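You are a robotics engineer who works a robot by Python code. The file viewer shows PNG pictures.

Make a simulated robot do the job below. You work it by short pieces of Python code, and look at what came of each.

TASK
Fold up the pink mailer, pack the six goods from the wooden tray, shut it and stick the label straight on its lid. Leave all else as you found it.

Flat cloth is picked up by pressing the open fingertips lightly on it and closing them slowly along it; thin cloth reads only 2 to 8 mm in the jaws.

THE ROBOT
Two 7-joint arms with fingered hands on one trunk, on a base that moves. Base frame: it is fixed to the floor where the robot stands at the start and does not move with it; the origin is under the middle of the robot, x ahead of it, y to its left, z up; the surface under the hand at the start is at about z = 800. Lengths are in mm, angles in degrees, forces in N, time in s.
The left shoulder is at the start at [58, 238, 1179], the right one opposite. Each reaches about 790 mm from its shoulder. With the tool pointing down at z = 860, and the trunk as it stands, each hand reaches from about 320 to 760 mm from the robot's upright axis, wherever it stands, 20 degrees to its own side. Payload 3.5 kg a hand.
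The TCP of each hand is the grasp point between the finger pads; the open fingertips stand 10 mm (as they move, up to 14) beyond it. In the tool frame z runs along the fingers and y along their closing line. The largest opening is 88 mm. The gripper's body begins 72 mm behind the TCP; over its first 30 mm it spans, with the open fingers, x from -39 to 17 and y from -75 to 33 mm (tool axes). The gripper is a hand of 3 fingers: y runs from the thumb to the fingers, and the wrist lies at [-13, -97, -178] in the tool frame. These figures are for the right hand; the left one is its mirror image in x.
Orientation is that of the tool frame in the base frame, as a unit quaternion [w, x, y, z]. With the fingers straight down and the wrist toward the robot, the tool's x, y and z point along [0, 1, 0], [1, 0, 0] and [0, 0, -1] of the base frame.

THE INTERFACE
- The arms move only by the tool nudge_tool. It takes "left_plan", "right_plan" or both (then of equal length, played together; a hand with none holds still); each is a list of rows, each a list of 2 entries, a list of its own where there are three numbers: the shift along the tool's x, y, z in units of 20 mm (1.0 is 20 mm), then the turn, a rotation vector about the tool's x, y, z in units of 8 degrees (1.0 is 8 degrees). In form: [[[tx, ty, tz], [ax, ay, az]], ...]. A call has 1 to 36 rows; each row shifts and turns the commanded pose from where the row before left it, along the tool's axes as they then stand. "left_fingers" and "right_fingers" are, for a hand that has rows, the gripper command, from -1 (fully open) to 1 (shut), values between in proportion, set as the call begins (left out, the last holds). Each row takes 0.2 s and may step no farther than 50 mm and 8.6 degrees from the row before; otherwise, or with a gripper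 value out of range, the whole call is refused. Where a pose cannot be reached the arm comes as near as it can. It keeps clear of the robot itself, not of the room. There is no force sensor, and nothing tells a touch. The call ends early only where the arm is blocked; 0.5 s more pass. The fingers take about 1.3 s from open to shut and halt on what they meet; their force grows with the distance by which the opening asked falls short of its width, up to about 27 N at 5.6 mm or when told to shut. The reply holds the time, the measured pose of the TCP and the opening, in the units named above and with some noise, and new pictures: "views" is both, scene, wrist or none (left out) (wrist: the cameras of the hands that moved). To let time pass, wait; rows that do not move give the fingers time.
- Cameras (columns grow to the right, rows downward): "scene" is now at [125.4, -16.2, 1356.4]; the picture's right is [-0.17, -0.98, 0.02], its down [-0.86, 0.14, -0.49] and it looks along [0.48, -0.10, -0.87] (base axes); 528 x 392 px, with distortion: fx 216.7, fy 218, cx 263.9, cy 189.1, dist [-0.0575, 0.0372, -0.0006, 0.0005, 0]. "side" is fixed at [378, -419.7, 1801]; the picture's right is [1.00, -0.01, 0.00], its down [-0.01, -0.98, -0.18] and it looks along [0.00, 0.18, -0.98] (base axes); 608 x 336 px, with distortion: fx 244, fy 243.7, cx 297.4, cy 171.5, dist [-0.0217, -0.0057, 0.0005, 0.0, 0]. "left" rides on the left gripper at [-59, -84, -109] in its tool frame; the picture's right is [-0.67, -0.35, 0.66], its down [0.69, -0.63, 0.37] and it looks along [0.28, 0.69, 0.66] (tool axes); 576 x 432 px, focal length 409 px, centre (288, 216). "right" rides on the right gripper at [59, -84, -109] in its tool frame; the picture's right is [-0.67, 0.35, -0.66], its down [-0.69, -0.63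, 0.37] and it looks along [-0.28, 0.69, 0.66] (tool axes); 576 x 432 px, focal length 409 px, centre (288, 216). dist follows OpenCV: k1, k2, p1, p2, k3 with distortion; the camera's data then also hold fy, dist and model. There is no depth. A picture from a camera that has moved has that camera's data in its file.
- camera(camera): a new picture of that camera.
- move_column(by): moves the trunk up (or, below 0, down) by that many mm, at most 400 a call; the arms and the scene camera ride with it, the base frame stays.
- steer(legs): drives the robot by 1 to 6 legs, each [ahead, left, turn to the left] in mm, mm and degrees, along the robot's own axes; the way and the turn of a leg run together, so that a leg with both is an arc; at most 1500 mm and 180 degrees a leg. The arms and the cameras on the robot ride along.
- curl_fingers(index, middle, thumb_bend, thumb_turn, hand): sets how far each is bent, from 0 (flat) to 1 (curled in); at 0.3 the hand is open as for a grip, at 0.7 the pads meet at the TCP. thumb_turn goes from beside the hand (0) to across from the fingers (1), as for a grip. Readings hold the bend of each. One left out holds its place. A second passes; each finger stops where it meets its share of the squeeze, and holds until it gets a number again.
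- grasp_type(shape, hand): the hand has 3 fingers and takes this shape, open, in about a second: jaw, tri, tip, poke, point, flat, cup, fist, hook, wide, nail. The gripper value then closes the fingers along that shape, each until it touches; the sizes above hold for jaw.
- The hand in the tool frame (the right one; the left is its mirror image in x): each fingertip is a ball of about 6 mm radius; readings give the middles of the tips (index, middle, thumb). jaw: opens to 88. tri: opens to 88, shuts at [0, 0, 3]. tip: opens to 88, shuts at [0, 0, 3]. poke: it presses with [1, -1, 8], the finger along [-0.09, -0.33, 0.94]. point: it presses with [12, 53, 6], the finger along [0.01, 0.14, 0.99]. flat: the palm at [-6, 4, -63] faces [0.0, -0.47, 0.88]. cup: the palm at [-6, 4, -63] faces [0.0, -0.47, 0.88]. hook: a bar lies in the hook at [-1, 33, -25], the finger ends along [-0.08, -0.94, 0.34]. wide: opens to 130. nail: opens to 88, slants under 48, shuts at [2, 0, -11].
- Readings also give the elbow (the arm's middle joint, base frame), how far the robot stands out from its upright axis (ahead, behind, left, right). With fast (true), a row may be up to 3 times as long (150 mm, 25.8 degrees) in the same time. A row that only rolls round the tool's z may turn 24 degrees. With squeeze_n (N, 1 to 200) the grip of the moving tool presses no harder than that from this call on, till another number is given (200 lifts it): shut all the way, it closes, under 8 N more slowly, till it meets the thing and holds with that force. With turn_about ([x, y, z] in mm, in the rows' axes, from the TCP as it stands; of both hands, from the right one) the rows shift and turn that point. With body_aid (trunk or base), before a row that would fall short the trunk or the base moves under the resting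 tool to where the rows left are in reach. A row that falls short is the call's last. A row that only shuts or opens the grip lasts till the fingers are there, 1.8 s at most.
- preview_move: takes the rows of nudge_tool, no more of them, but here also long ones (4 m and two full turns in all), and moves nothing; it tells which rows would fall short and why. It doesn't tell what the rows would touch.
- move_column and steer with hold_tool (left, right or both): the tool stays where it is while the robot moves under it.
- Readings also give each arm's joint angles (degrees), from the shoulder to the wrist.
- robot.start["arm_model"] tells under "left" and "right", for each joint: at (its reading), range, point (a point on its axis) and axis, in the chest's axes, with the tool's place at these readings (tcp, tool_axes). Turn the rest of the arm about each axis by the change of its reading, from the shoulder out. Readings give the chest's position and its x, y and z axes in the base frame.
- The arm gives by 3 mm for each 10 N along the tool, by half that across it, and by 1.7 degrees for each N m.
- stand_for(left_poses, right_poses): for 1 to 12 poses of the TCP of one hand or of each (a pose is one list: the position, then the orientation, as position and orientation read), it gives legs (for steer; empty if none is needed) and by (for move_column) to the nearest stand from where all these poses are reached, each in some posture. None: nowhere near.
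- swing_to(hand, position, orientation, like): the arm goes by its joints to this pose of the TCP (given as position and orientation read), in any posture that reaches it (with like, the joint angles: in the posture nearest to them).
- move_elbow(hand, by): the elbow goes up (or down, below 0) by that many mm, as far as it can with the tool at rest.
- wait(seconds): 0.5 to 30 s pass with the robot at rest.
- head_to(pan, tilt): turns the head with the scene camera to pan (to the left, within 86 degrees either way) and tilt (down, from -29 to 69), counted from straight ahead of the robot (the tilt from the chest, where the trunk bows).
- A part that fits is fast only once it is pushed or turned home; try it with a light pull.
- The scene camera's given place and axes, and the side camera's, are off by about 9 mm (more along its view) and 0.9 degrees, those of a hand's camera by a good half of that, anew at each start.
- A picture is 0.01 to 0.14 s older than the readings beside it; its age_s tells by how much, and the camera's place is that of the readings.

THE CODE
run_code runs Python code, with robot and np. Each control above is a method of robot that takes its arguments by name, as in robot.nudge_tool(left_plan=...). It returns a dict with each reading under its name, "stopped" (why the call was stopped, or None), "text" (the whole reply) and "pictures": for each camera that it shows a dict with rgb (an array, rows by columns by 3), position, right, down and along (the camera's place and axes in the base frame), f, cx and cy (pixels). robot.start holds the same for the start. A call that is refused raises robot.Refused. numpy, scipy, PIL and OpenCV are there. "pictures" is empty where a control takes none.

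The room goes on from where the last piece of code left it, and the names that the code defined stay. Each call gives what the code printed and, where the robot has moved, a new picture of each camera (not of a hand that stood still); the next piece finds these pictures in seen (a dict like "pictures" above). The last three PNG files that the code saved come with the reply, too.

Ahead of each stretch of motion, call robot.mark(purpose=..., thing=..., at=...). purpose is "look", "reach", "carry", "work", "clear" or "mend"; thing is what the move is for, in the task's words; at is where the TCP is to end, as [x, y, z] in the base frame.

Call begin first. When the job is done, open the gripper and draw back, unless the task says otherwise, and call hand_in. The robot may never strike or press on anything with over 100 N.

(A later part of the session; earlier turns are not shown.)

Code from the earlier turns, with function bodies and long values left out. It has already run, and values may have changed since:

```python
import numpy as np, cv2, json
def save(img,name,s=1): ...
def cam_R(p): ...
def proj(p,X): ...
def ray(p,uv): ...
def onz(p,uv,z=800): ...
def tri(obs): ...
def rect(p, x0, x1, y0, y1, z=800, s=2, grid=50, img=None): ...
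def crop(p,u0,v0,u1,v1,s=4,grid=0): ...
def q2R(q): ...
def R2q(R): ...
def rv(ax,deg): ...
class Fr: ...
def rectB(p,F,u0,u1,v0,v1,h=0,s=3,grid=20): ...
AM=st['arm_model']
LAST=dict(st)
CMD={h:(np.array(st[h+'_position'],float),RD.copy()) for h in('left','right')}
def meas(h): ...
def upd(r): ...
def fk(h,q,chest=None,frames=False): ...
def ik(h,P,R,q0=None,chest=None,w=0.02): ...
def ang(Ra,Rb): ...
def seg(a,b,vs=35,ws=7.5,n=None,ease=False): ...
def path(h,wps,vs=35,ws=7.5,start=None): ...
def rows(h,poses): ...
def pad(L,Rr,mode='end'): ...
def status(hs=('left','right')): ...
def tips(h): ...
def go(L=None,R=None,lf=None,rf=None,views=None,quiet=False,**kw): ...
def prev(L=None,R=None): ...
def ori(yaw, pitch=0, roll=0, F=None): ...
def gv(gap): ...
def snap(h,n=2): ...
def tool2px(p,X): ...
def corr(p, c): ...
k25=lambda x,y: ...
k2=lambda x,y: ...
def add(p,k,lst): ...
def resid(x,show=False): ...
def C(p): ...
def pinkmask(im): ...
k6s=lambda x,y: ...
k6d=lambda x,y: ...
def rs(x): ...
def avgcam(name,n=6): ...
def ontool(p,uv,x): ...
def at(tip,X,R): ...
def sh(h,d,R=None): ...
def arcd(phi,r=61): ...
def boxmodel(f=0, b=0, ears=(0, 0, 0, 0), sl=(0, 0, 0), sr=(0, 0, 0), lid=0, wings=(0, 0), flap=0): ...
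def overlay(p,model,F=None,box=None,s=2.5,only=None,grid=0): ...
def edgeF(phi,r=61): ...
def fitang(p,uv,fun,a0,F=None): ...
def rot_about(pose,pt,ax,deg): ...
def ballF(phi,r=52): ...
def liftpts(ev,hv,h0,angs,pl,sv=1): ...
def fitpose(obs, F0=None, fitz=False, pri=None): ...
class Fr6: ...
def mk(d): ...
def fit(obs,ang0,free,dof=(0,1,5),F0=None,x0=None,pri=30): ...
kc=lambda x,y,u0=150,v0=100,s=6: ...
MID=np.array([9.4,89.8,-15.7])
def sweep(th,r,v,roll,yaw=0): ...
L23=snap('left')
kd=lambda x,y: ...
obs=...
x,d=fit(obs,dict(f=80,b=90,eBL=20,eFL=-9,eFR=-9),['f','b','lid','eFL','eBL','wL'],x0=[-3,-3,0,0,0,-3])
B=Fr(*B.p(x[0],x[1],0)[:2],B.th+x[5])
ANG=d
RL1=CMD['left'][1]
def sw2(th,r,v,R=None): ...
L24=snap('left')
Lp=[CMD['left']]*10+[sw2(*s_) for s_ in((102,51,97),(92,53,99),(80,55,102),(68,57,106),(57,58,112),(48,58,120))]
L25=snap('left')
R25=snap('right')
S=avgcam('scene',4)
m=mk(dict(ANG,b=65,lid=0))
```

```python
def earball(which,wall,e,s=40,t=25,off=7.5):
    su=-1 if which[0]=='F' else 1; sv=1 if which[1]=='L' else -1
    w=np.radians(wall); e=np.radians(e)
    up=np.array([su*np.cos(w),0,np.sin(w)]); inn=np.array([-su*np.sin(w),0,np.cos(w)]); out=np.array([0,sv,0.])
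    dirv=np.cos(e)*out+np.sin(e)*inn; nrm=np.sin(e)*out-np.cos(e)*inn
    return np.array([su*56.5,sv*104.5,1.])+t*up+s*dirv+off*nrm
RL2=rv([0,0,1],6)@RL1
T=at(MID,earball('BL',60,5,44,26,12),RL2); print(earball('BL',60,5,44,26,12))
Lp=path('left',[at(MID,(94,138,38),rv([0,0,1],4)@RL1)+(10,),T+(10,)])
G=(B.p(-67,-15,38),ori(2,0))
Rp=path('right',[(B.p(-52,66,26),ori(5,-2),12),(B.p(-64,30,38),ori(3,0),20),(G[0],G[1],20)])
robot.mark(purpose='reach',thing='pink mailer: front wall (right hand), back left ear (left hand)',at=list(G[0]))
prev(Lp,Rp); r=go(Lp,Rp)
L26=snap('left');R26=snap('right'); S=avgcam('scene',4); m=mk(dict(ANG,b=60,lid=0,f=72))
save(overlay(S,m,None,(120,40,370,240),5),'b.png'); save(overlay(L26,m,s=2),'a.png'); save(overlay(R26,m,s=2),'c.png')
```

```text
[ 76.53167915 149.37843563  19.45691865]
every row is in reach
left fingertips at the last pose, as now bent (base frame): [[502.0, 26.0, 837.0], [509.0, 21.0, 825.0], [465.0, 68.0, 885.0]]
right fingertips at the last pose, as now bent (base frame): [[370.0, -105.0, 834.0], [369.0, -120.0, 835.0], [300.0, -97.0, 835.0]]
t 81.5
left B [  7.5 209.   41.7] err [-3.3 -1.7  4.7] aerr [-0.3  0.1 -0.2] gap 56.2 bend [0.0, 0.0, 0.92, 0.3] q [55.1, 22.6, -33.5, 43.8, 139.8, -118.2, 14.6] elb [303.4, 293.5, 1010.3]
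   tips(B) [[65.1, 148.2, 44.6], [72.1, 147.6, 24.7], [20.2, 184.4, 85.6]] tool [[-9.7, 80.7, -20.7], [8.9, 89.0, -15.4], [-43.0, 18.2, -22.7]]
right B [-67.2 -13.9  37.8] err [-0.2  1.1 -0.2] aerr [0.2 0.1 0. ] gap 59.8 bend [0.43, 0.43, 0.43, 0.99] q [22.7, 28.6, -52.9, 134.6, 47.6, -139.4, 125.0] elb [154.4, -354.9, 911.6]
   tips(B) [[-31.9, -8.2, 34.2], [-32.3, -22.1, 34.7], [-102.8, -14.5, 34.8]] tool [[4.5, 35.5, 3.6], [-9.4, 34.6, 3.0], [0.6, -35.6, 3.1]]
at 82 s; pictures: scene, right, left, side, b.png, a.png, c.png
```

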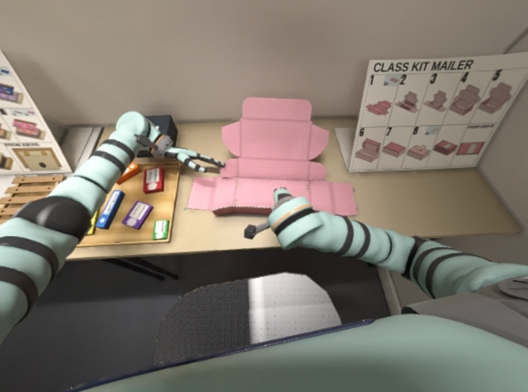

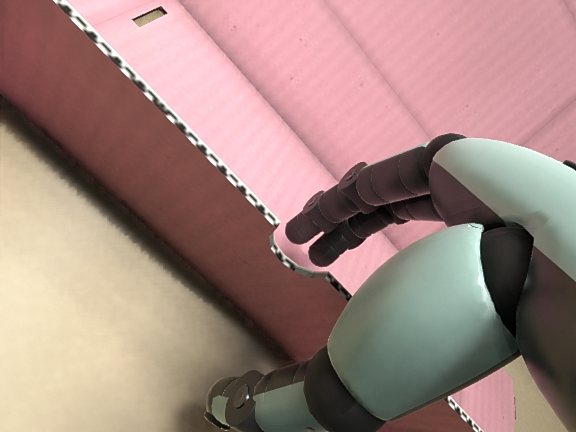

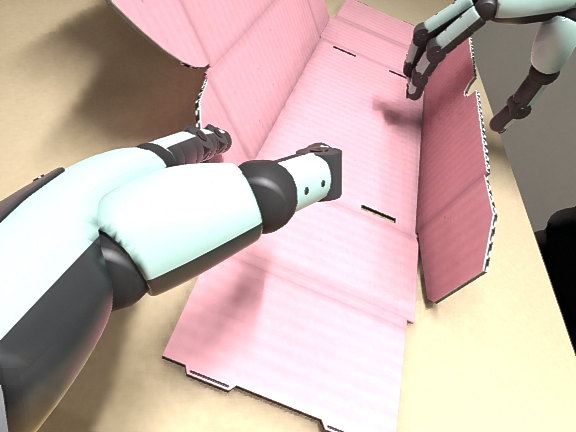

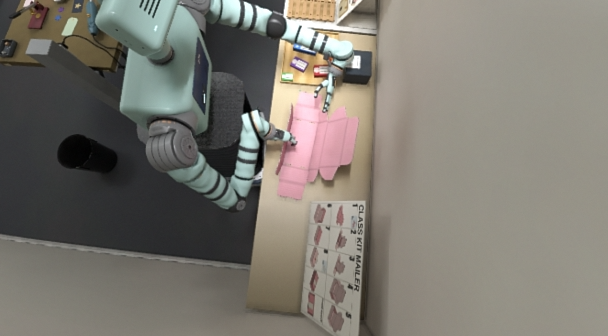

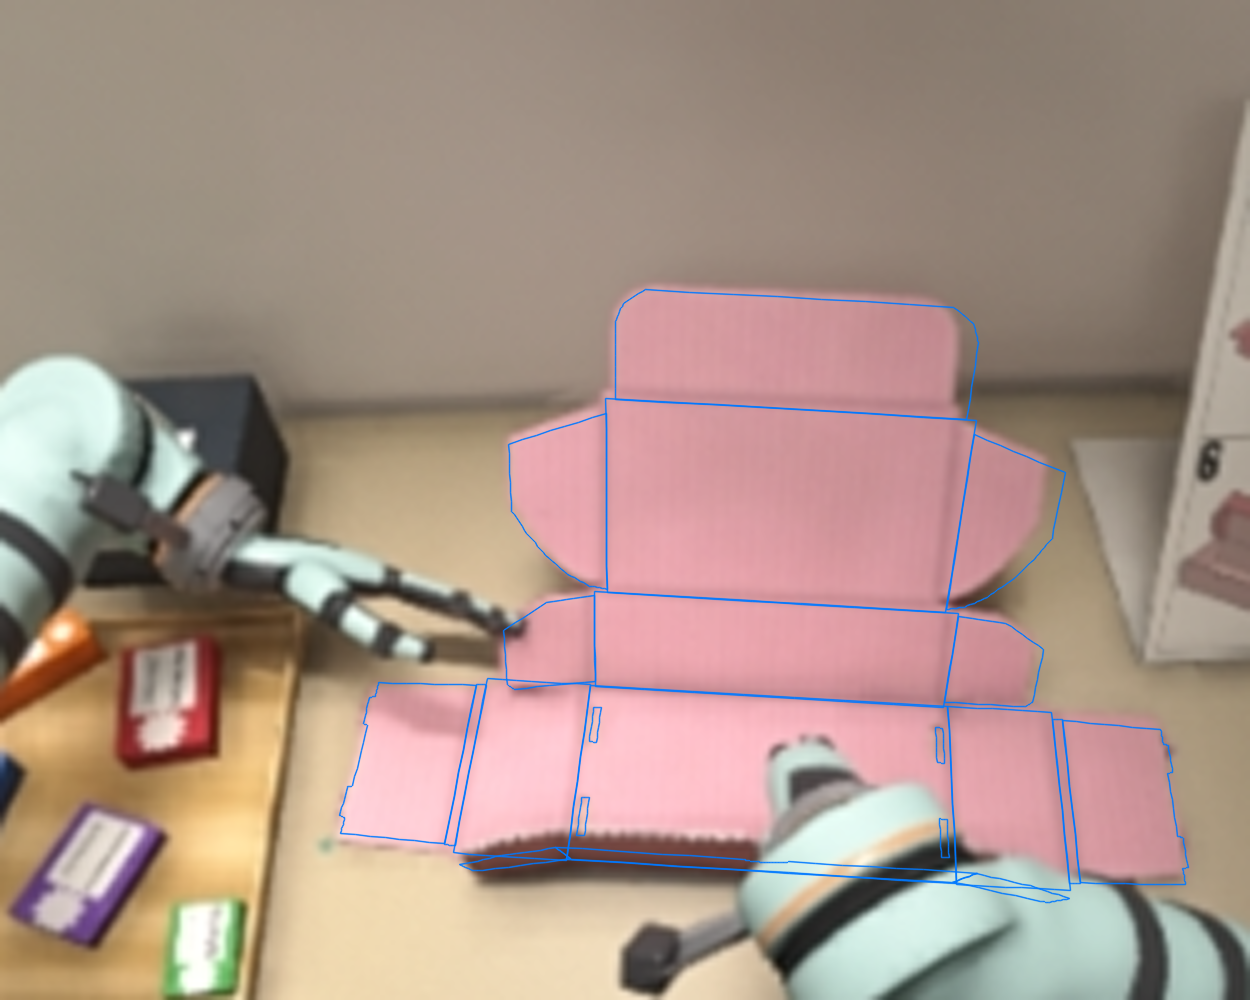

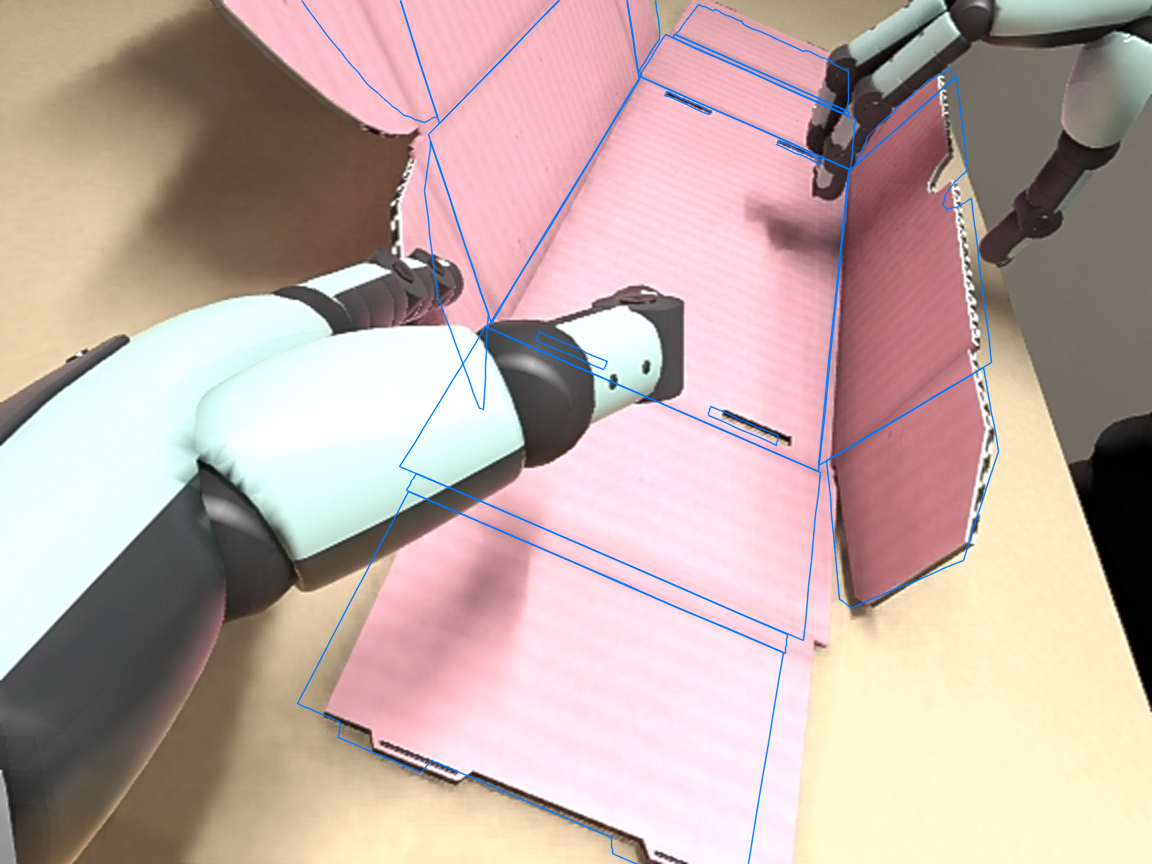

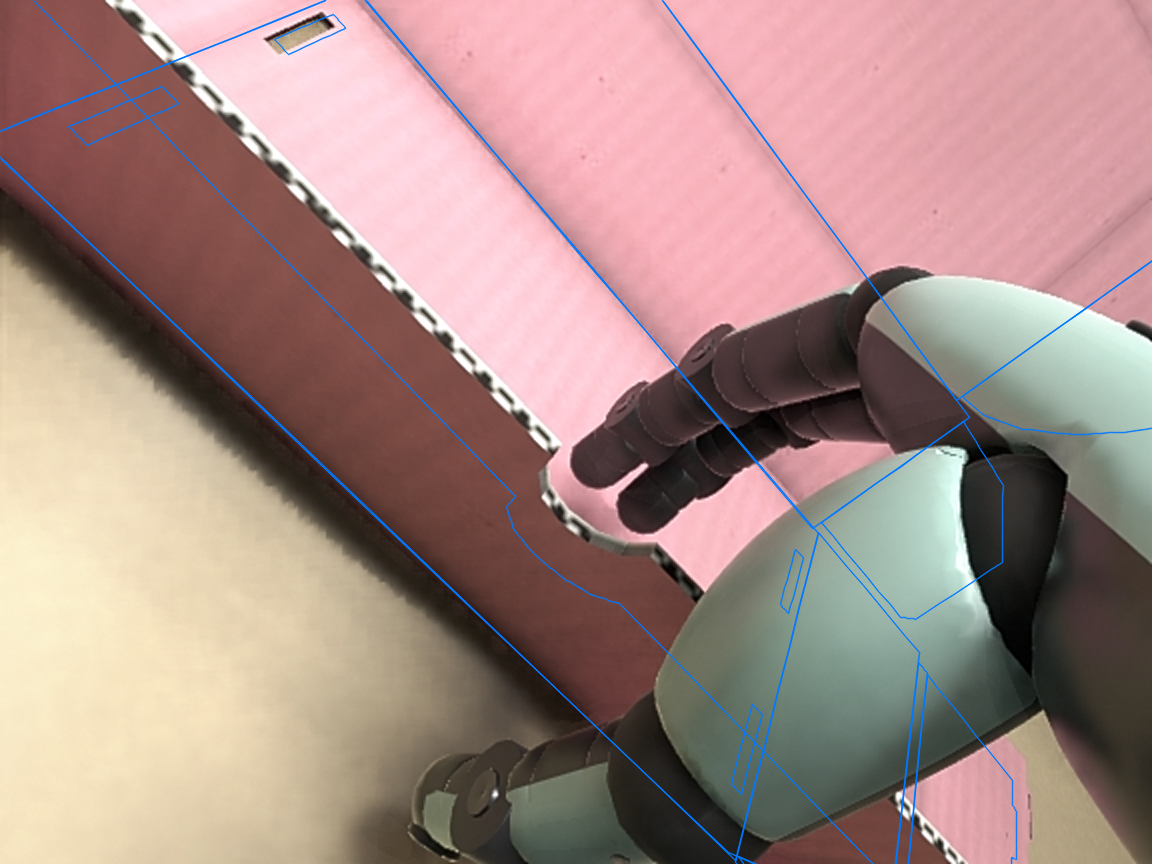

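```python
CMD['left']=(CMD['left'][0]+B.R@np.array([-2.5,-2.2,1.0]),CMD['left'][1])
kd=lambda x,y:kc(x,y,120,40,5)
obs=[(S,kd(370,686),'innerL',1),(S,kd(335,840),'innerL',10),(S,kd(1158,716),'innerR',1),(S,kd(508,442),'wL',6),(S,kd(1048,458),'wR',6),(S,kd(603,391),'lid',1),(S,kd(964,408),'lid',2),
(L26,k2(724,409),'slot-11',0),(L26,k2(791,437),'slot-11',1),(L26,k2(666,91),'slot1-1',2),(L26,k2(712,110),'slot1-1',3),(L26,k2(326,711),'innerL',1),(L26,k2(829,643),'outerL',2),(L26,k2(968,540),'eFL',3),(L26,k2(969,351),'front',1),(L26,k2(953,186),'front',2),(L26,k2(400,203),'eBL',4),(L26,k2(412,137),'back',1),
(R26,k2(264,40),'slot11',3),(R26,k2(323,12),'slot11',2),(R26,k2(335,27),'slot11',1),(R26,k2(278,54),'slot11',0),(R26,k2(560,444),'front',2),(R26,k2(664,545),'front',8)]
x,d=fit(obs,dict(f=80,b=55,eBL=15,eFL=-9,eFR=-9),['f','b','lid','eFL','eBL','wL'],x0=[-2,0,0,0,0,1])
B=Fr(*B.p(x[0],x[1],0)[:2],B.th+x[5]); print(B.o,B.th); status(); ANG=d
m=mk(d); print(m['eBL'].round())
save(overlay(L26,m,box=(140,20,330,220),s=5),'a.png')
L26b=snap('left'); R26b=snap('right'); save(np.hstack([crop(R26,230,180,360,300,5),crop(R26b,230,180,360,300,5)]),'b.png'); print(robot.camera(camera='scene')['time'] if 'time' in robot.camera(camera='scene') else '')
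```

```text
pose [-0.8  0.3  0.   0.   0.   1.3] {'f': 83.5, 'b': 53.2, 'lid': -1.8, 'eFL': -13.5, 'eBL': 14.4, 'wL': 13.9} res [1.7 1.5 1.9 0.3 0.8 1.2 1.  1.  0.9 0.6 1.  2.2 1.9 0.9 2.4 2.1 0.1 2.
 0.1 0.2 0.  0.3 0.9 1. ]
[ 404.06095593 -106.13852477  800.        ] -11.977015254988249
left B [ 13.1 208.5  41.7] err [-0.8  0.5  3.7] aerr [-0.3  0.1 -0.2] gap 56.2 bend [0.0, 0.0, 0.92, 0.3] q [55.1, 22.6, -33.5, 43.8, 139.8, -118.2, 14.6] elb [303.4, 293.5, 1010.3]
   tips(B) [[69.3, 146.3, 44.6], [76.3, 145.6, 24.7], [25.2, 183.6, 85.6]] tool [[-9.7, 80.7, -20.7], [8.9, 89.0, -15.4], [-43.0, 18.2, -22.7]]
right B [-66.7 -12.7  37.8] err [-0.2  1.1 -0.2] aerr [0.2 0.1 0. ] gap 59.8 bend [0.43, 0.43, 0.43, 0.99] q [22.7, 28.6, -52.9, 134.6, 47.6, -139.4, 125.0] elb [154.4, -354.9, 911.6]
   tips(B) [[-31.2, -7.7, 34.2], [-32.0, -21.6, 34.7], [-102.3, -12.5, 34.8]] tool [[4.5, 35.5, 3.6], [-9.4, 34.6, 3.0], [0.6, -35.6, 3.1]]
[[ 58. 104.   4.]
 [ 49. 151.  11.]
 [ 50. 155.  15.]
 [ 71. 155.  42.]
 [ 85. 131.  51.]
 [ 91. 104.  48.]]
at 82 s; pictures: a.png, b.png
```

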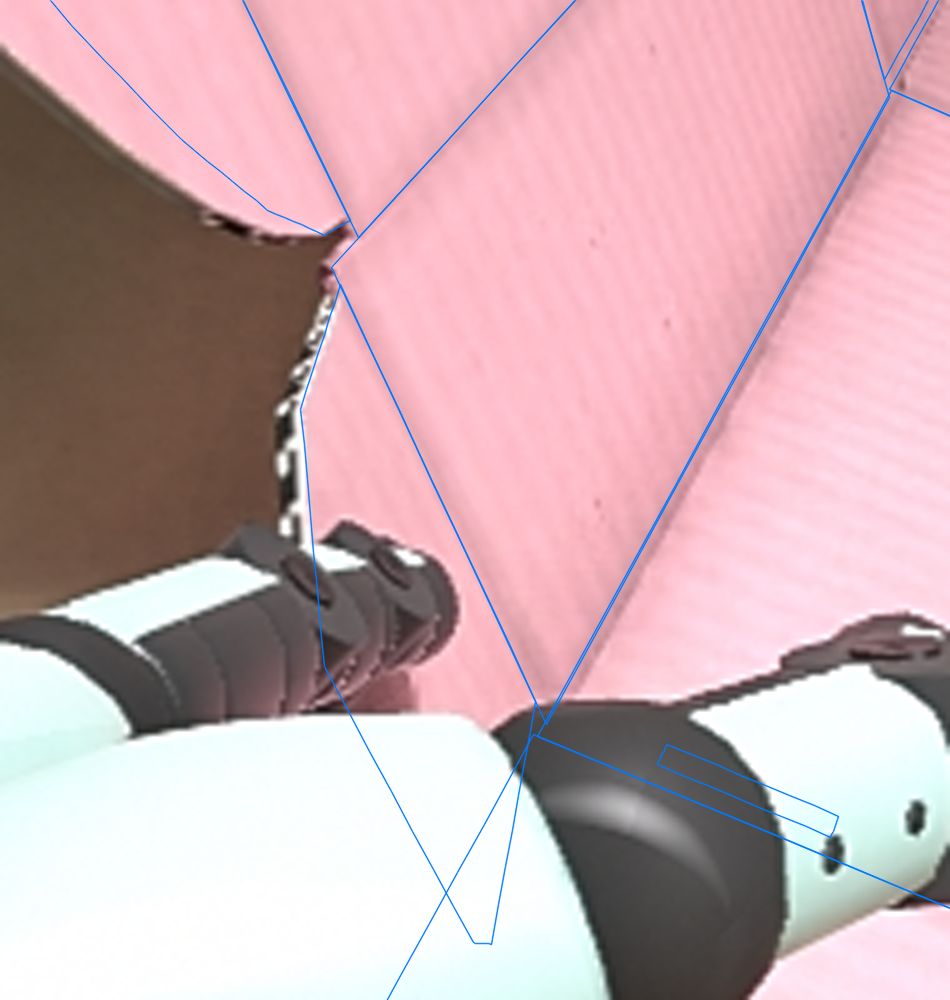

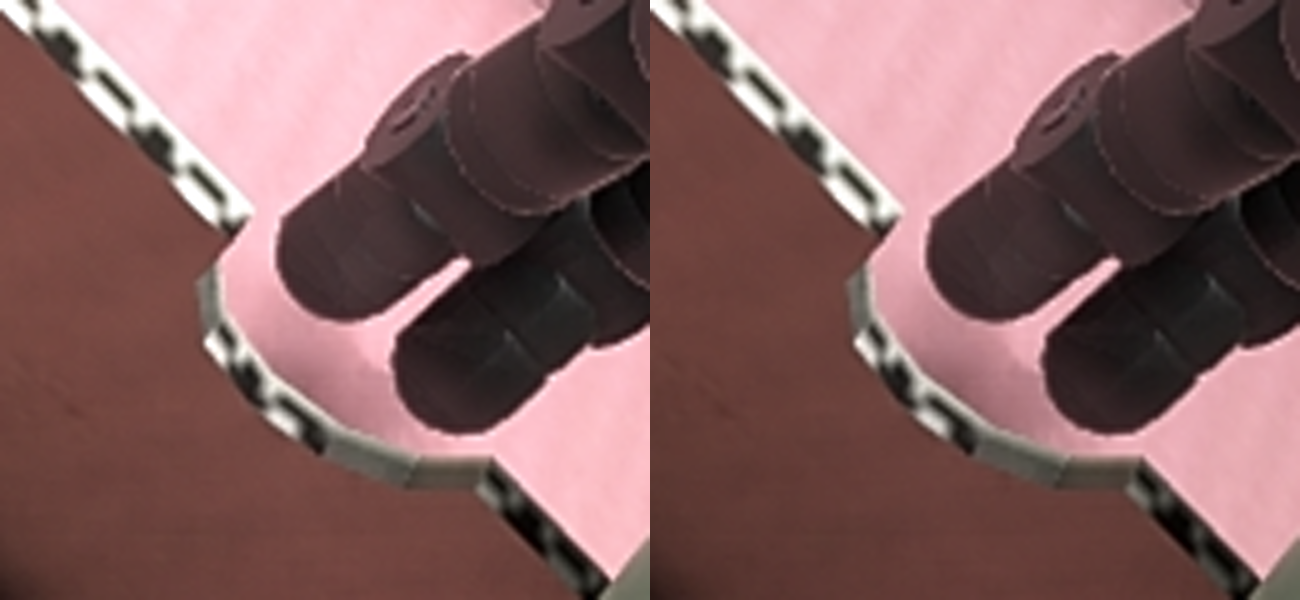

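```python
FD=np.array([0,0.88,0.47])
def flatori(yaw,roll,pitch=3,h='left'):
    R=ori(yaw,pitch); return rv(R@FD,-roll if h=='left' else roll)@R
IDX=np.array([-9.5,80.7,-20.5])
def sw3(th,r,v,yaw,roll):
    t=np.radians(th); return at(IDX,(56.5+r*np.cos(t),v,r*np.sin(t)-2.5),flatori(yaw,roll))
Ts={'left':[sw3(32,55,97,-97,20),sw3(60,54,97,-100,20),sw3(100,52,96,-98,15),sw3(131,50,96,-96,10),(B.p(-63,15,38),ori(-2,0)),(B.p(-63,15,65),ori(-2,0))],
    'right':[(B.p(0,-205,8),ori(25,0)),at(np.array([0,-50,1.]),(-35,-225,10),ori(88,45)),at(np.array([0,-50,1.]),(0,-50,65),ori(88,45)),(B.p(0,-104,35),ori(90,0)),(B.p(-63,-15,38),ori(2,0))]}
for dz in(0,-60,-100):
    ch=np.array(LAST['chest position'])+[0,0,dz]; print('dz',dz)
    for h in Ts:
        q=None
        for T in Ts[h]:
            q,e1,e2=ik(h,*T,q0=q,chest=ch); print('  ',h,q.round(),round(e1,1),round(e2,1))
print(robot.stand_for(left_poses=[list(T[0])+R2q(T[1]) for T in Ts['left']],right_poses=[list(T[0])+R2q(T[1]) for T in Ts['right']])['text'])
```

```text
dz 0
   left [ 75.   8. -59.  11. 140. -99. -56.] 10.3 3.0
   left [  77.    8.  -63.   11.  146. -105.  -55.] 2.5 0.7
   left [ 67.  27. -64.  54. 137. -89. -44.] 0.0 0.0
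   left [ 62.  32. -63.  67. 130. -81. -45.] 0.0 0.0
   left [  19.   -6.  -51.  110.   20. -116.   77.] 0.0 0.0
   left [  19.  -10.  -49.  113.   21. -122.   76.] 0.0 0.0
   right [ 15.  82. -48. 128.  34. -49.  76.] 0.0 0.0
   right [ 15.  80. -53.  95. -17.  69.  25.] 0.0 0.0
   right [ 36.  69. -61. 109. -11.  33.  50.] 0.0 0.0
   right [ 59.  77. -82. 116. -89.  35. 130.] 0.0 0.0
   right [  79.   42. -106.  135.   65. -115.  169.] 0.0 0.0
dz -60
   left [  79.    8.  -41.   12.  129. -111.  -46.] 0.8 0.2
   left [  72.   16.  -42.   35.  132. -114.  -34.] 0.0 0.0
   left [  62.   25.  -42.   63.  128. -108.  -26.] 0.0 0.0
   left [  56.   28.  -40.   75.  122. -103.  -27.] 0.0 0.0
   left [  22.  -12.  -48.  115.   26. -131.   79.] 0.0 0.0
   left [  22.  -17.  -45.  117.   27. -137.   78.] 0.0 0.0
   right [ -6.  53.  -1. 134.  64. -82.  46.] 0.0 0.0
   right [  -2.   27.   25.  104.  150. -115.  -36.] 0.0 0.0
   right [  13.   10.   12.  115.  120. -104.  -23.] 0.0 0.0
   right [  18.   34.   -2.  119.  111. -120.   -1.] 0.0 0.0
   right [   5.   -4.  -31.  140.   23. -138.   76.] 0.0 0.0
dz -100
   left [  75.   14.  -33.   30.  127. -118.  -31.] 0.0 0.0
   left [  72.   17.  -35.   42.  131. -122.  -24.] 0.0 0.0
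   left [  62.   24.  -34.   66.  129. -117.  -16.] 0.0 0.0
   left [  55.   26.  -32.   78.  124. -113.  -17.] 0.0 0.0
   left [  25.  -17.  -45.  118.   32. -143.   83.] 0.0 0.0
   left [  28.  -20.  -43.  119.   39. -153.   88.] 0.0 0.0
   right [  -2.   42.    9.  138.   75. -103.   46.] 0.0 0.0
   right [   2.   23.   31.  109.  153. -123.  -22.] 0.0 0.0
   right [  19.    5.   17.  119.  122. -114.  -10.] 0.0 0.0
   right [  22.   34.    1.  122.  120. -129.   10.] 0.0 0.0
   right [   5.  -20.  -27.  141.   13. -140.   61.] 3.4 0.8
legs: [[0.0, 0.0, -15.0]]
by: -100.0
at 82 s; pictures: scene, side
```

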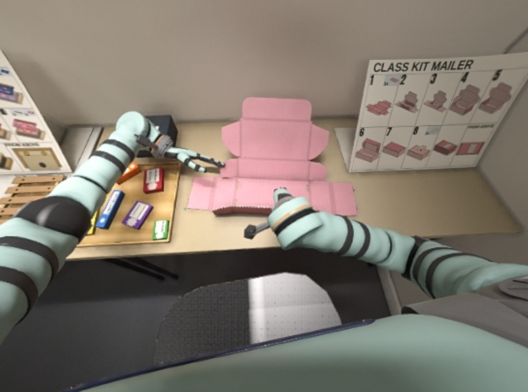

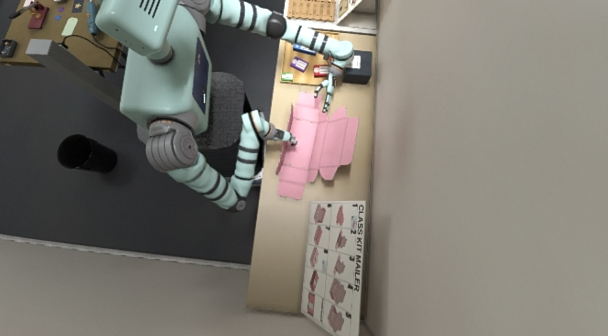

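```python
import inspect
status()
for n in ['scene','side','left','right']:
    p=robot.camera(camera=n)['pictures'][n]
    seen[n]=p
save(seen['scene']['rgb'],'a.png',2)
save(seen['side']['rgb'],'b.png',2)
print(ANG)
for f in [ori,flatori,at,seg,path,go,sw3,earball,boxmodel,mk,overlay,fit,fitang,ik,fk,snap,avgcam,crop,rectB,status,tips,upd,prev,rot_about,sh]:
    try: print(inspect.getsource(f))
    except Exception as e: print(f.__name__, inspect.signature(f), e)
```

```text
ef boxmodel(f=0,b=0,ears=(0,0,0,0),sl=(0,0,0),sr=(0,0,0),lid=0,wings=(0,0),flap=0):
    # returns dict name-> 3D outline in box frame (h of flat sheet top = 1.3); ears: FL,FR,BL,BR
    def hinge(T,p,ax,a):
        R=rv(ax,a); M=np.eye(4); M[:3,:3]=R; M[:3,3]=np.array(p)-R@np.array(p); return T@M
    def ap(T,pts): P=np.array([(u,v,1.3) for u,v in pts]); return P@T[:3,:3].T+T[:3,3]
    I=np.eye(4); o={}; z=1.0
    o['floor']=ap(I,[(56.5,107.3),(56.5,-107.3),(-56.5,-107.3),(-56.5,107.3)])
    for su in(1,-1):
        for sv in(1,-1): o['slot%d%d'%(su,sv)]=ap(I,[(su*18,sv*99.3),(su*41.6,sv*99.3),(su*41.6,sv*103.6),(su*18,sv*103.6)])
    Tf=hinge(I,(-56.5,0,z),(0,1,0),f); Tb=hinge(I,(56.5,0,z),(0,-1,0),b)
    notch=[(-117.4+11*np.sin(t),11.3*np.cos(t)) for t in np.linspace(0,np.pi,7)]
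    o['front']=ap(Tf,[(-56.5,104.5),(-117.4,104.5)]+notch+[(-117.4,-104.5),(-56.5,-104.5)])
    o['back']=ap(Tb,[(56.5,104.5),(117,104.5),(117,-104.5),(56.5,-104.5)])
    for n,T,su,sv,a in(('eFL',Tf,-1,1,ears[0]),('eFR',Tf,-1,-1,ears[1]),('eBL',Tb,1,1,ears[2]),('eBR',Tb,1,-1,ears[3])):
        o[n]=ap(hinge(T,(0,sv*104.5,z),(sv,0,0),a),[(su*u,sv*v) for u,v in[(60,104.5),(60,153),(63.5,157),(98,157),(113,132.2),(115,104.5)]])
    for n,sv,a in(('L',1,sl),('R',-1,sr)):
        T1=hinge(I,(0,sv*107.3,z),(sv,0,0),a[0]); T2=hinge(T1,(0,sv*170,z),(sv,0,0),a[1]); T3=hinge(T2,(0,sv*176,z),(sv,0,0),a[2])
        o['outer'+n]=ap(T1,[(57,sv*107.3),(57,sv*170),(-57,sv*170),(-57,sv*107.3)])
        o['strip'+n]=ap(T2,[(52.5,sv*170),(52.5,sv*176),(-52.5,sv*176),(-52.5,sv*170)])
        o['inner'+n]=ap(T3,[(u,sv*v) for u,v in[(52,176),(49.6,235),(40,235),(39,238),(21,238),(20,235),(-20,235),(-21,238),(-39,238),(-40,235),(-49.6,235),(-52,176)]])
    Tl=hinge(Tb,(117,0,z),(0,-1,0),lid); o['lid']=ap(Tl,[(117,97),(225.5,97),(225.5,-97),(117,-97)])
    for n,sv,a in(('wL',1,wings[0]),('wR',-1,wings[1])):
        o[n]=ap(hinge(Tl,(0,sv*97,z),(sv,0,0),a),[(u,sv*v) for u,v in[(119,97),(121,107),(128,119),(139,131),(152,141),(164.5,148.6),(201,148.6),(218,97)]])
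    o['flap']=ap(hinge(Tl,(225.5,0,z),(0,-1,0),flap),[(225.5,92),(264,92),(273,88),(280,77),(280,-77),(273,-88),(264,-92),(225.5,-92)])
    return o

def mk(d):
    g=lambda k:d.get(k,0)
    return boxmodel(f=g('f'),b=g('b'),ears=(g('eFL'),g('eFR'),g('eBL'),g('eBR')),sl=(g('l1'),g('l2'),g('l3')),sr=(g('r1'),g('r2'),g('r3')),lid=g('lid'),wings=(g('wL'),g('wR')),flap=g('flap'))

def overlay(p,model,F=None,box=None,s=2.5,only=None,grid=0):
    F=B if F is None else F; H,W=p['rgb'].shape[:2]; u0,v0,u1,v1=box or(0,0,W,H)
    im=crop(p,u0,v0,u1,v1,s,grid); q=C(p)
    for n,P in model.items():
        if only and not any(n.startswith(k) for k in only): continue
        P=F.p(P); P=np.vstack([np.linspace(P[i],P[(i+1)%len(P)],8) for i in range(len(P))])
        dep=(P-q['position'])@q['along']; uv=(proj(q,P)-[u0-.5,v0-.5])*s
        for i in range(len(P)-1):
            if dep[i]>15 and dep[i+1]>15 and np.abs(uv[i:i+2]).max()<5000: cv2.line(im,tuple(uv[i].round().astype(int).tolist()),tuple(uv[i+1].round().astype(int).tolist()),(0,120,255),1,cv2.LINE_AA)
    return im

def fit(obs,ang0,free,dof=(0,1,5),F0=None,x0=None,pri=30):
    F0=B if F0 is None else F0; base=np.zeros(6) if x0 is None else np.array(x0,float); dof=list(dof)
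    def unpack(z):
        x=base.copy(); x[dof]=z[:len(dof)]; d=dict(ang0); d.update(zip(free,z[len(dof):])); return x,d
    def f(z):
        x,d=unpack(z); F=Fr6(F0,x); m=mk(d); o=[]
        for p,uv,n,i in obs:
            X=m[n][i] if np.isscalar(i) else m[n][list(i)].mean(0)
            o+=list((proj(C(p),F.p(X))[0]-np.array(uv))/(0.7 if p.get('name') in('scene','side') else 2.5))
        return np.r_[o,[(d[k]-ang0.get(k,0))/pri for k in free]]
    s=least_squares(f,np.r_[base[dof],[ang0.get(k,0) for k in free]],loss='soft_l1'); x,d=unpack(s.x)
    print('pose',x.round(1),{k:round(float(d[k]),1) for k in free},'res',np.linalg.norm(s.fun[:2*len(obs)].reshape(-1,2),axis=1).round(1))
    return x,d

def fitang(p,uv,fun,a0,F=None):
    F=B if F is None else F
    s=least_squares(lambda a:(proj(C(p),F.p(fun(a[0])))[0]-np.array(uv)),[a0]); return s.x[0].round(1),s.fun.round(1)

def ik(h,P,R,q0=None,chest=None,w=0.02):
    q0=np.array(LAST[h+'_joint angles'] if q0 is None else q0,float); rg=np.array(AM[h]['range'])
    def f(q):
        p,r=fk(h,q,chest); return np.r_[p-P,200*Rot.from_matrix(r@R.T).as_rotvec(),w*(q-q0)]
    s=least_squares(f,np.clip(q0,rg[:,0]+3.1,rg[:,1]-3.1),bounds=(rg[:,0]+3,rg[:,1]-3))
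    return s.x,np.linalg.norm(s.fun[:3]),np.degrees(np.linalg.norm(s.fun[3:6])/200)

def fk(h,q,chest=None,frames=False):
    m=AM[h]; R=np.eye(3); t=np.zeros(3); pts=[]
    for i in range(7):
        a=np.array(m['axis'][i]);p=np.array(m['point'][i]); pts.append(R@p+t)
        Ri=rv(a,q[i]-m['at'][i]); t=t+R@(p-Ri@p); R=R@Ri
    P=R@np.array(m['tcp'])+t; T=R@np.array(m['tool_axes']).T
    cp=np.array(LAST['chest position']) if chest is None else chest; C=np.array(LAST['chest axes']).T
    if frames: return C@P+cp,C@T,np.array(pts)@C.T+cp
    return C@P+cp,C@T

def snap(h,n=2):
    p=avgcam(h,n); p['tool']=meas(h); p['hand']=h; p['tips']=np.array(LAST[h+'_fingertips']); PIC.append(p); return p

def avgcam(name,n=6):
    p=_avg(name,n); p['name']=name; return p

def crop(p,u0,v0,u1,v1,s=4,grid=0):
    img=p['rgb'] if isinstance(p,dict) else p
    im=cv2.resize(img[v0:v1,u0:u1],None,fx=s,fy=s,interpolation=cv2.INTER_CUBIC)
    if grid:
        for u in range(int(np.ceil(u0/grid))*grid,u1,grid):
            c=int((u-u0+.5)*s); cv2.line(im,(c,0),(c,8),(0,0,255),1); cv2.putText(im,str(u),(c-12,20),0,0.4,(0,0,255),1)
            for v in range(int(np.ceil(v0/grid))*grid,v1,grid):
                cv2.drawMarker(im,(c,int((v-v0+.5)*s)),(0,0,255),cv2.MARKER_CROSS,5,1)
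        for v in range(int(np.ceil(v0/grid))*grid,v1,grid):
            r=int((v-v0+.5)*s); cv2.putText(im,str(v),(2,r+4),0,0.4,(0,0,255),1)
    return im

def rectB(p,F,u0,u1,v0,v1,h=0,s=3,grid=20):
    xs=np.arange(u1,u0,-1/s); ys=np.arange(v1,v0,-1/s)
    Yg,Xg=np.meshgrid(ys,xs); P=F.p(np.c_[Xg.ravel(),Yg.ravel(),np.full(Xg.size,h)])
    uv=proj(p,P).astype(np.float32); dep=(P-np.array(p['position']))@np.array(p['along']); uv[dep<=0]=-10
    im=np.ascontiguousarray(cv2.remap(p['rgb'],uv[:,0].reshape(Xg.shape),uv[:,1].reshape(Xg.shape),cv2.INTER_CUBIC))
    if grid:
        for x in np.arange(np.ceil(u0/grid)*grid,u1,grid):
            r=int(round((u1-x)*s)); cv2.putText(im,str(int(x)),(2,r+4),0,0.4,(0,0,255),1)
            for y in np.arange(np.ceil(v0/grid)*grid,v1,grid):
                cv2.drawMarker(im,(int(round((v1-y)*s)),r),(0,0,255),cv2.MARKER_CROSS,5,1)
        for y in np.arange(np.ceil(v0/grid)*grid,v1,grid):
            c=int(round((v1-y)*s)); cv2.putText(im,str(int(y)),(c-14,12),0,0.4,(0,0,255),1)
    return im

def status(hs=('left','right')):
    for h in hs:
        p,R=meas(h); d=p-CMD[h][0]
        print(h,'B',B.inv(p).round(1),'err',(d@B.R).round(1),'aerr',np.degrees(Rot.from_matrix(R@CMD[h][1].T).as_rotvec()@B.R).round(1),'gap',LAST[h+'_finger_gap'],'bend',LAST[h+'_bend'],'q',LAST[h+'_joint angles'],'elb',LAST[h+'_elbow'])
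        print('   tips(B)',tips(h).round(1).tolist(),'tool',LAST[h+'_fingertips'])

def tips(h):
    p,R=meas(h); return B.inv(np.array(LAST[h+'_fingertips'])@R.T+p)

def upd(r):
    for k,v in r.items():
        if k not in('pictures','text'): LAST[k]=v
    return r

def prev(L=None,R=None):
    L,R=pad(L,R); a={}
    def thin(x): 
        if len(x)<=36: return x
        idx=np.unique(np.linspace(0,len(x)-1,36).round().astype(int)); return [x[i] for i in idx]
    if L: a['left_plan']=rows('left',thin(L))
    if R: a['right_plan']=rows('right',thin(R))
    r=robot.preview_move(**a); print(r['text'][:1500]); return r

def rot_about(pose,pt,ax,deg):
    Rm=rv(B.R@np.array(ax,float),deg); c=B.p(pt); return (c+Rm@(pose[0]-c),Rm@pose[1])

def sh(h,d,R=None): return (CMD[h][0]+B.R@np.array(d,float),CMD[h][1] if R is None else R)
at 82 s; pictures: a.png, b.png
```

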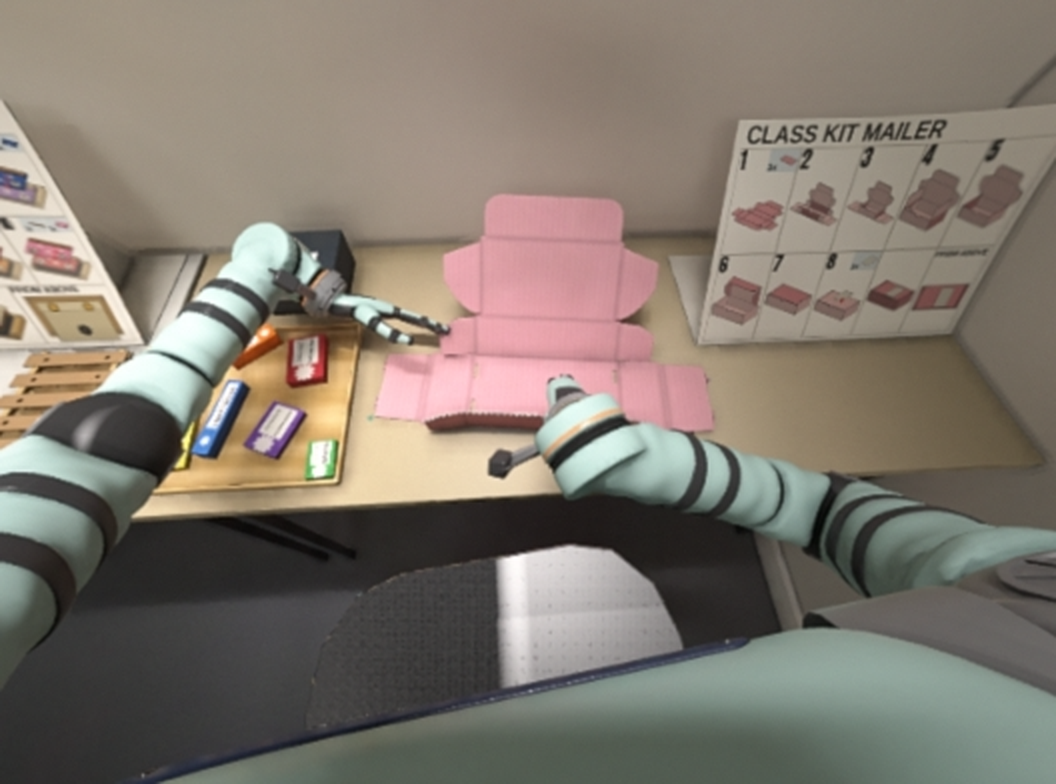

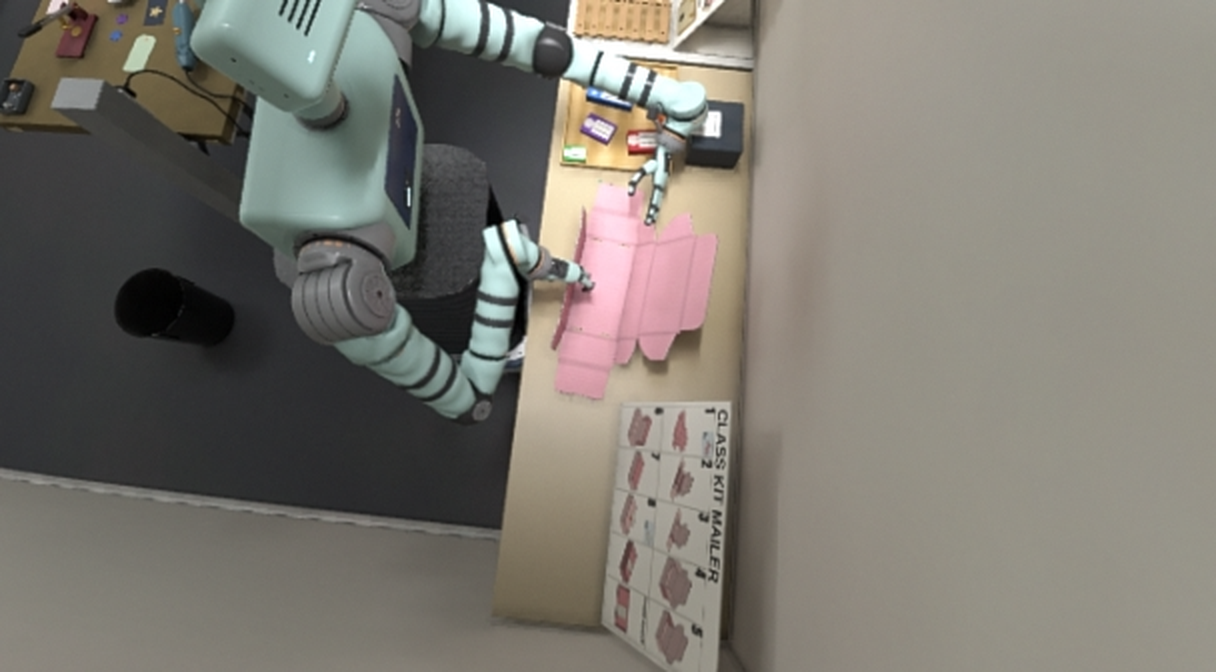

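```python
status()
print(ANG)
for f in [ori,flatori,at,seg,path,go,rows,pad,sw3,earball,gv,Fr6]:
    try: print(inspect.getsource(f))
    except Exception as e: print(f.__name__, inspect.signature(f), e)
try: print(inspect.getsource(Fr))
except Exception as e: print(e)
print(LAST.keys())
print(AM['left']['range'],AM['right']['range'])
```

```text
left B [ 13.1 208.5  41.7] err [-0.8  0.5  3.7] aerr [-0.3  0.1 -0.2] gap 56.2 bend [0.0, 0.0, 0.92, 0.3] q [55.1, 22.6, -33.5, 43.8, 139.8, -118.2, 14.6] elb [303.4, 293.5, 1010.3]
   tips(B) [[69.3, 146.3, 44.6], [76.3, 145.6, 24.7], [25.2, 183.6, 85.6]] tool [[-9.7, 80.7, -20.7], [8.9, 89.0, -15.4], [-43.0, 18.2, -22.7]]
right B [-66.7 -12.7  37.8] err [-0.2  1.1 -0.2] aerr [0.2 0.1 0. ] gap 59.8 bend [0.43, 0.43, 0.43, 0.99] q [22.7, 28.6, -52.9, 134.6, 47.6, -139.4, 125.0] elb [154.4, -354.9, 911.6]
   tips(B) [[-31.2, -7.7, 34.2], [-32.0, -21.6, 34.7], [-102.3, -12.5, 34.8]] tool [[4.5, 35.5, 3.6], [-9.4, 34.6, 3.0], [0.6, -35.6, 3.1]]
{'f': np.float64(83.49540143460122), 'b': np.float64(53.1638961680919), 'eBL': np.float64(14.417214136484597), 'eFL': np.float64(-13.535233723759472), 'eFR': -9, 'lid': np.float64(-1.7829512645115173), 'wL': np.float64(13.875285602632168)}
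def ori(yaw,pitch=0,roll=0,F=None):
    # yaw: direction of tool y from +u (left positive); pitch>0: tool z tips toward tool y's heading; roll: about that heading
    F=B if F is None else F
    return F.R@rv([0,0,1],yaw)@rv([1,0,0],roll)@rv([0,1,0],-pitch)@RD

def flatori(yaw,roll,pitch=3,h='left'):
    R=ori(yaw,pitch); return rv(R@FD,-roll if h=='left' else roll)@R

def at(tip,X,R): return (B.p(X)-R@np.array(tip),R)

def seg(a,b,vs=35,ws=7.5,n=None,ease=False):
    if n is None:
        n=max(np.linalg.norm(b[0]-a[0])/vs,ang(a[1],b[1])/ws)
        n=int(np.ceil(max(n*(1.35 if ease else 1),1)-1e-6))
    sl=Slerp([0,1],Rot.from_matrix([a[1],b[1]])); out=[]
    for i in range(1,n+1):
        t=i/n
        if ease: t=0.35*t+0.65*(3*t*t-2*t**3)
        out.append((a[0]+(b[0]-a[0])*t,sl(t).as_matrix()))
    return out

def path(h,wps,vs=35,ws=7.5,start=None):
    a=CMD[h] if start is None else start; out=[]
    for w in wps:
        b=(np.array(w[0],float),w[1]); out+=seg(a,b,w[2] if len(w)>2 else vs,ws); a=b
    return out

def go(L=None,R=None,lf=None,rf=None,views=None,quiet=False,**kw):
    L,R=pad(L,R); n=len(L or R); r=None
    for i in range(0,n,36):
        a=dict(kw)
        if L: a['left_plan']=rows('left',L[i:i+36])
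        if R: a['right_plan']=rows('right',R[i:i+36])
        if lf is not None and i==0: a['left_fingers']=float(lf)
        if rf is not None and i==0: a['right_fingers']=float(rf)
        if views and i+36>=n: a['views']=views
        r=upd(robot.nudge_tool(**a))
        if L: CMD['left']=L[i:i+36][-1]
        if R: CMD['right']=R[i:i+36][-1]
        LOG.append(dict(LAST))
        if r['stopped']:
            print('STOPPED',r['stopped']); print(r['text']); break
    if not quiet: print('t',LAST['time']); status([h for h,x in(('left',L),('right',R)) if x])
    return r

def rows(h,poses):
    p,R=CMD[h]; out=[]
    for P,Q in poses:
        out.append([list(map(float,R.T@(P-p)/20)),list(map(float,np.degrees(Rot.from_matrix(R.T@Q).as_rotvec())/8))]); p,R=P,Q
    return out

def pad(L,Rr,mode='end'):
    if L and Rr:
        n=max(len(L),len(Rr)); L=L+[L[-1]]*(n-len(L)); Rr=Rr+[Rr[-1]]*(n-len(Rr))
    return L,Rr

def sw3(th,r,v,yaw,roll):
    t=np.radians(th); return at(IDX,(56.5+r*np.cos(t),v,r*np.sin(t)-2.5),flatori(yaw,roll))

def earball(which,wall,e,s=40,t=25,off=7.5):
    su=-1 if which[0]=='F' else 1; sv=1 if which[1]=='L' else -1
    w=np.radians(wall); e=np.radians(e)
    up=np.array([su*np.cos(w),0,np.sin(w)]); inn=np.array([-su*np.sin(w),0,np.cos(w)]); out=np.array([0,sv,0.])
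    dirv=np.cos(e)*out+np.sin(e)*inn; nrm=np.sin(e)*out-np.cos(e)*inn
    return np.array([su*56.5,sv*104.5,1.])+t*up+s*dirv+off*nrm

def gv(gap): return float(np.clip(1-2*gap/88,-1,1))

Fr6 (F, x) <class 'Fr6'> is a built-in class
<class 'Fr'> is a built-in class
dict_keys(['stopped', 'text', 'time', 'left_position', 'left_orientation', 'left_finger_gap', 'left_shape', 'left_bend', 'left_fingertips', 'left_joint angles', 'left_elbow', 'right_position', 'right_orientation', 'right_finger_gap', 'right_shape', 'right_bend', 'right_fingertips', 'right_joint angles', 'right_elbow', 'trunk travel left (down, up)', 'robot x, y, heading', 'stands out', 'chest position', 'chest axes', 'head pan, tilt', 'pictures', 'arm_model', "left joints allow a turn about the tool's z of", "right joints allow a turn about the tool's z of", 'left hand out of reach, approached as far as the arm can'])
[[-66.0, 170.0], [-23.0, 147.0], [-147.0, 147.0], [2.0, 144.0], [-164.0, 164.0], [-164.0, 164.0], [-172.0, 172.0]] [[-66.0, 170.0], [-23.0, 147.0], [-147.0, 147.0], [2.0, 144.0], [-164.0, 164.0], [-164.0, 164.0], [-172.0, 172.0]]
at 82 s; pictures: none, as the robot has not moved
```

```python
print(LAST['stands out'],LAST['trunk travel left (down, up)'],LAST['robot x, y, heading'],LAST['chest position'],LAST['chest axes'],FD)
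def ikb(h,pose,dz=0,turn=0,dx=0,dy=0,q0=None):
    Rt=rv([0,0,1],turn); P=Rt.T@(pose[0]-np.array([dx,dy,dz])); R=Rt.T@pose[1]
    return ik(h,P,R,q0)
def mirror(fn): pass
PL={'sw0':sw3(32,55,97,-97,15),'sw1':sw3(80,52,96,-96,12),'sw2':sw3(135,45,96,-96,10),
 'under':at(MID,(-38,215,10),flatori(-20,0,-3)),
 'sweep45':at(MID,(-20,180,78),flatori(-60,0,5)),
 'roll50':(B.p((-10,100,65)),ori(-90,50)),'roll25':(B.p((-10,95,42)),ori(-90,25)),'roll0':(B.p((-10,104,33)),ori(-90,0))}
PR={'hold':(B.p((0,-205,5)),ori(25)),'front':(B.p((-60,-13,38)),ori(0)),'front+30':(B.p((-60,-13,68)),ori(0))}
for cfg in [(0,0),(-60,0),(-90,0),(-60,-12),(-30,-12),(0,-12)]:
    print('cfg',cfg)
    for h,PP in(('left',PL),('right',PR)):
        q=None
        for k,p in PP.items():
            q,e,a=ikb(h,p,cfg[0],cfg[1],q0=q); print('  ',h,k,q.round(0),round(e,1),round(a,1))
```

```text
[638.0, 230.0, 370.0, 425.0] [-253.0, 201.0] [-1.0, 4.8, 0.1] [6.9, -0.1, 1177.0] [[0.9938, 0.0, -0.1116], [0.0, 1.0, -0.0002], [0.1116, 0.0002, 0.9938]] [0.   0.88 0.47]
cfg (0, 0)
   left sw0 [ 75.   8. -56.  11. 136. -98. -61.] 7.8 2.3
   left sw1 [ 67.  24. -59.  50. 133. -91. -46.] 0.0 0.0
   left sw2 [ 60.  30. -59.  66. 127. -84. -44.] 0.0 0.0
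   left under [ -3.  21. -20. 132.  48. -97.  28.] 0.0 0.0
   left sweep45 [  15.   30.  -11.  119.   93. -101.   -6.] 0.0 0.0
   left roll50 [  28.    2.   -3.   76.  128. -111.  -48.] 0.0 0.0
   left roll25 [  30.    4.  -11.   86.  106. -110.  -36.] 0.0 0.0
   left roll0 [  35.    6.  -22.   91.   92. -118.  -18.] 0.0 0.0
   right hold [ 15.  82. -48. 128.  34. -48.  76.] 0.0 0.0
   right front [   7.   12.  -39.  132.   25. -128.   93.] 0.0 0.0
   right front+30 [   8.    6.  -36.  136.   28. -136.   91.] 0.0 0.0
cfg (-60, 0)
   left sw0 [  75.   11.  -36.   23.  123. -109.  -46.] 0.0 0.0
   left sw1 [  63.   23.  -39.   59.  125. -107.  -29.] 0.0 0.0
   left sw2 [  55.   27.  -39.   74.  121. -104.  -27.] 0.0 0.0
   left under [   2.   17.  -16.  140.   60. -117.   39.] 0.0 0.0
   left sweep45 [  20.   26.   -4.  124.  103. -118.    9.] 0.0 0.0
   left roll50 [  29.   -2.    3.   86.  127. -119.  -32.] 0.0 0.0
   left roll25 [  32.    0.   -6.   94.  110. -122.  -21.] 0.0 0.0
   left roll0 [  40.    5.  -19.   97.  101. -131.   -4.] 0.0 0.0
   right hold [ -6.  54.  -2. 134.  63. -81.  46.] 0.0 0.0
   right front [   4.   -8.  -31.  138.   17. -135.   73.] 0.0 0.0
   right front+30 [   6.  -15.  -29.  141.   17. -142.   70.] 0.0 0.0
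cfg (-90, 0)
   left sw0 [  73.   14.  -33.   33.  123. -114.  -37.] 0.0 0.0
   left sw1 [  64.   23.  -35.   62.  126. -113.  -23.] 0.0 0.0
   left sw2 [  55.   27.  -35.   76.  123. -110.  -21.] 0.0 0.0
   left under [   4.  -16.   -1.  141.   60. -144.   24.] 6.0 1.1
   left sweep45 [  24.   17.    3.  126.  114. -140.   22.] 0.0 0.0
   left roll50 [  32.  -13.   15.   90.  129. -138.  -16.] 0.0 0.0
   left roll25 [  35.  -10.    4.   97.  114. -143.   -7.] 0.0 0.0
   left roll0 [  41.   -3.  -11.   99.  109. -150.    8.] 0.0 0.0
   right hold [ -4.  45.   6. 137.  71. -97.  45.] 0.0 0.0
   right front [   7.  -13.  -29.  141.   21. -145.   74.] 0.0 0.0
   right front+30 [  12.  -20.  -27.  141.   21. -153.   73.] 3.3 0.8
cfg (-60, -12)
   left sw0 [  54.   28.  -23.   59.  121. -115.  -26.] 0.0 0.0
   left sw1 [  47.   34.  -23.   78.  122. -113.  -18.] 0.0 0.0
   left sw2 [  39.   35.  -22.   89.  119. -110.  -18.] 0.0 0.0
   left under [  -7.   12.   -0.  141.   64. -119.   33.] 24.4 4.3
   left sweep45 [   6.   29.   11.  134.  106. -120.   10.] 0.0 0.0
   left roll50 [  20.    1.   12.   99.  130. -120.  -27.] 0.0 0.0
   left roll25 [  23.    5.    3.  106.  113. -125.  -15.] 0.0 0.0
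   left roll0 [  30.   13.  -11.  110.  105. -133.    4.] 0.0 0.0
   right hold [ 17.  54. -22. 126.  64. -81.  47.] 0.0 0.0
   right front [  13.   -7.  -37.  129.   25. -136.   78.] 0.0 0.0
   right front+30 [  14.  -13.  -35.  131.   26. -143.   76.] 0.0 0.0
cfg (-30, -12)
   left sw0 [  53.   27.  -25.   54.  118. -111.  -32.] 0.0 0.0
   left sw1 [  46.   33.  -25.   75.  119. -109.  -24.] 0.0 0.0
   left sw2 [  37.   34.  -24.   86.  116. -106.  -23.] 0.0 0.0
   left under [ -14.    3.   -0.  141.   52. -109.   18.] 9.7 1.3
   left sweep45 [   3.   27.    9.  131.  100. -114.    2.] 0.0 0.0
   left roll50 [  18.    3.   10.   94.  129. -118.  -35.] 0.0 0.0
   left roll25 [  21.    5.    2.  103.  109. -121.  -22.] 0.0 0.0
   left roll0 [  27.   11.  -11.  107.   99. -130.   -4.] 0.0 0.0
   right hold [ 19.  59. -32. 123.  57. -70.  49.] 0.0 0.0
   right front [  12.   -1.  -40.  127.   24. -129.   80.] 0.0 0.0
   right front+30 [  13.   -7.  -37.  129.   25. -136.   78.] 0.0 0.0
cfg (0, -12)
   left sw0 [  54.   26.  -28.   48.  117. -106.  -39.] 0.0 0.0
   left sw1 [  45.   32.  -28.   71.  117. -104.  -30.] 0.0 0.0
   left sw2 [  37.   34.  -27.   82.  113. -101.  -30.] 0.0 0.0
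   left under [-18.   8.  -4. 139.  46. -97.  16.] 0.0 0.0
   left sweep45 [  -0.   29.    5.  128.   94. -104.   -6.] 0.0 0.0
   left roll50 [  17.    6.    7.   89.  129. -112.  -43.] 0.0 0.0
   left roll25 [  19.    8.   -1.   99.  107. -113.  -31.] 0.0 0.0
   left roll0 [  25.   12.  -13.  104.   93. -122.  -12.] 0.0 0.0
   right hold [ 23.  62. -42. 120.  50. -61.  52.] 0.0 0.0
   right front [  13.    5.  -43.  124.   23. -122.   83.] 0.0 0.0
   right front+30 [  13.   -0.  -40.  127.   25. -130.   81.] 0.0 0.0
at 82 s; pictures: none, as the robot has not moved
```

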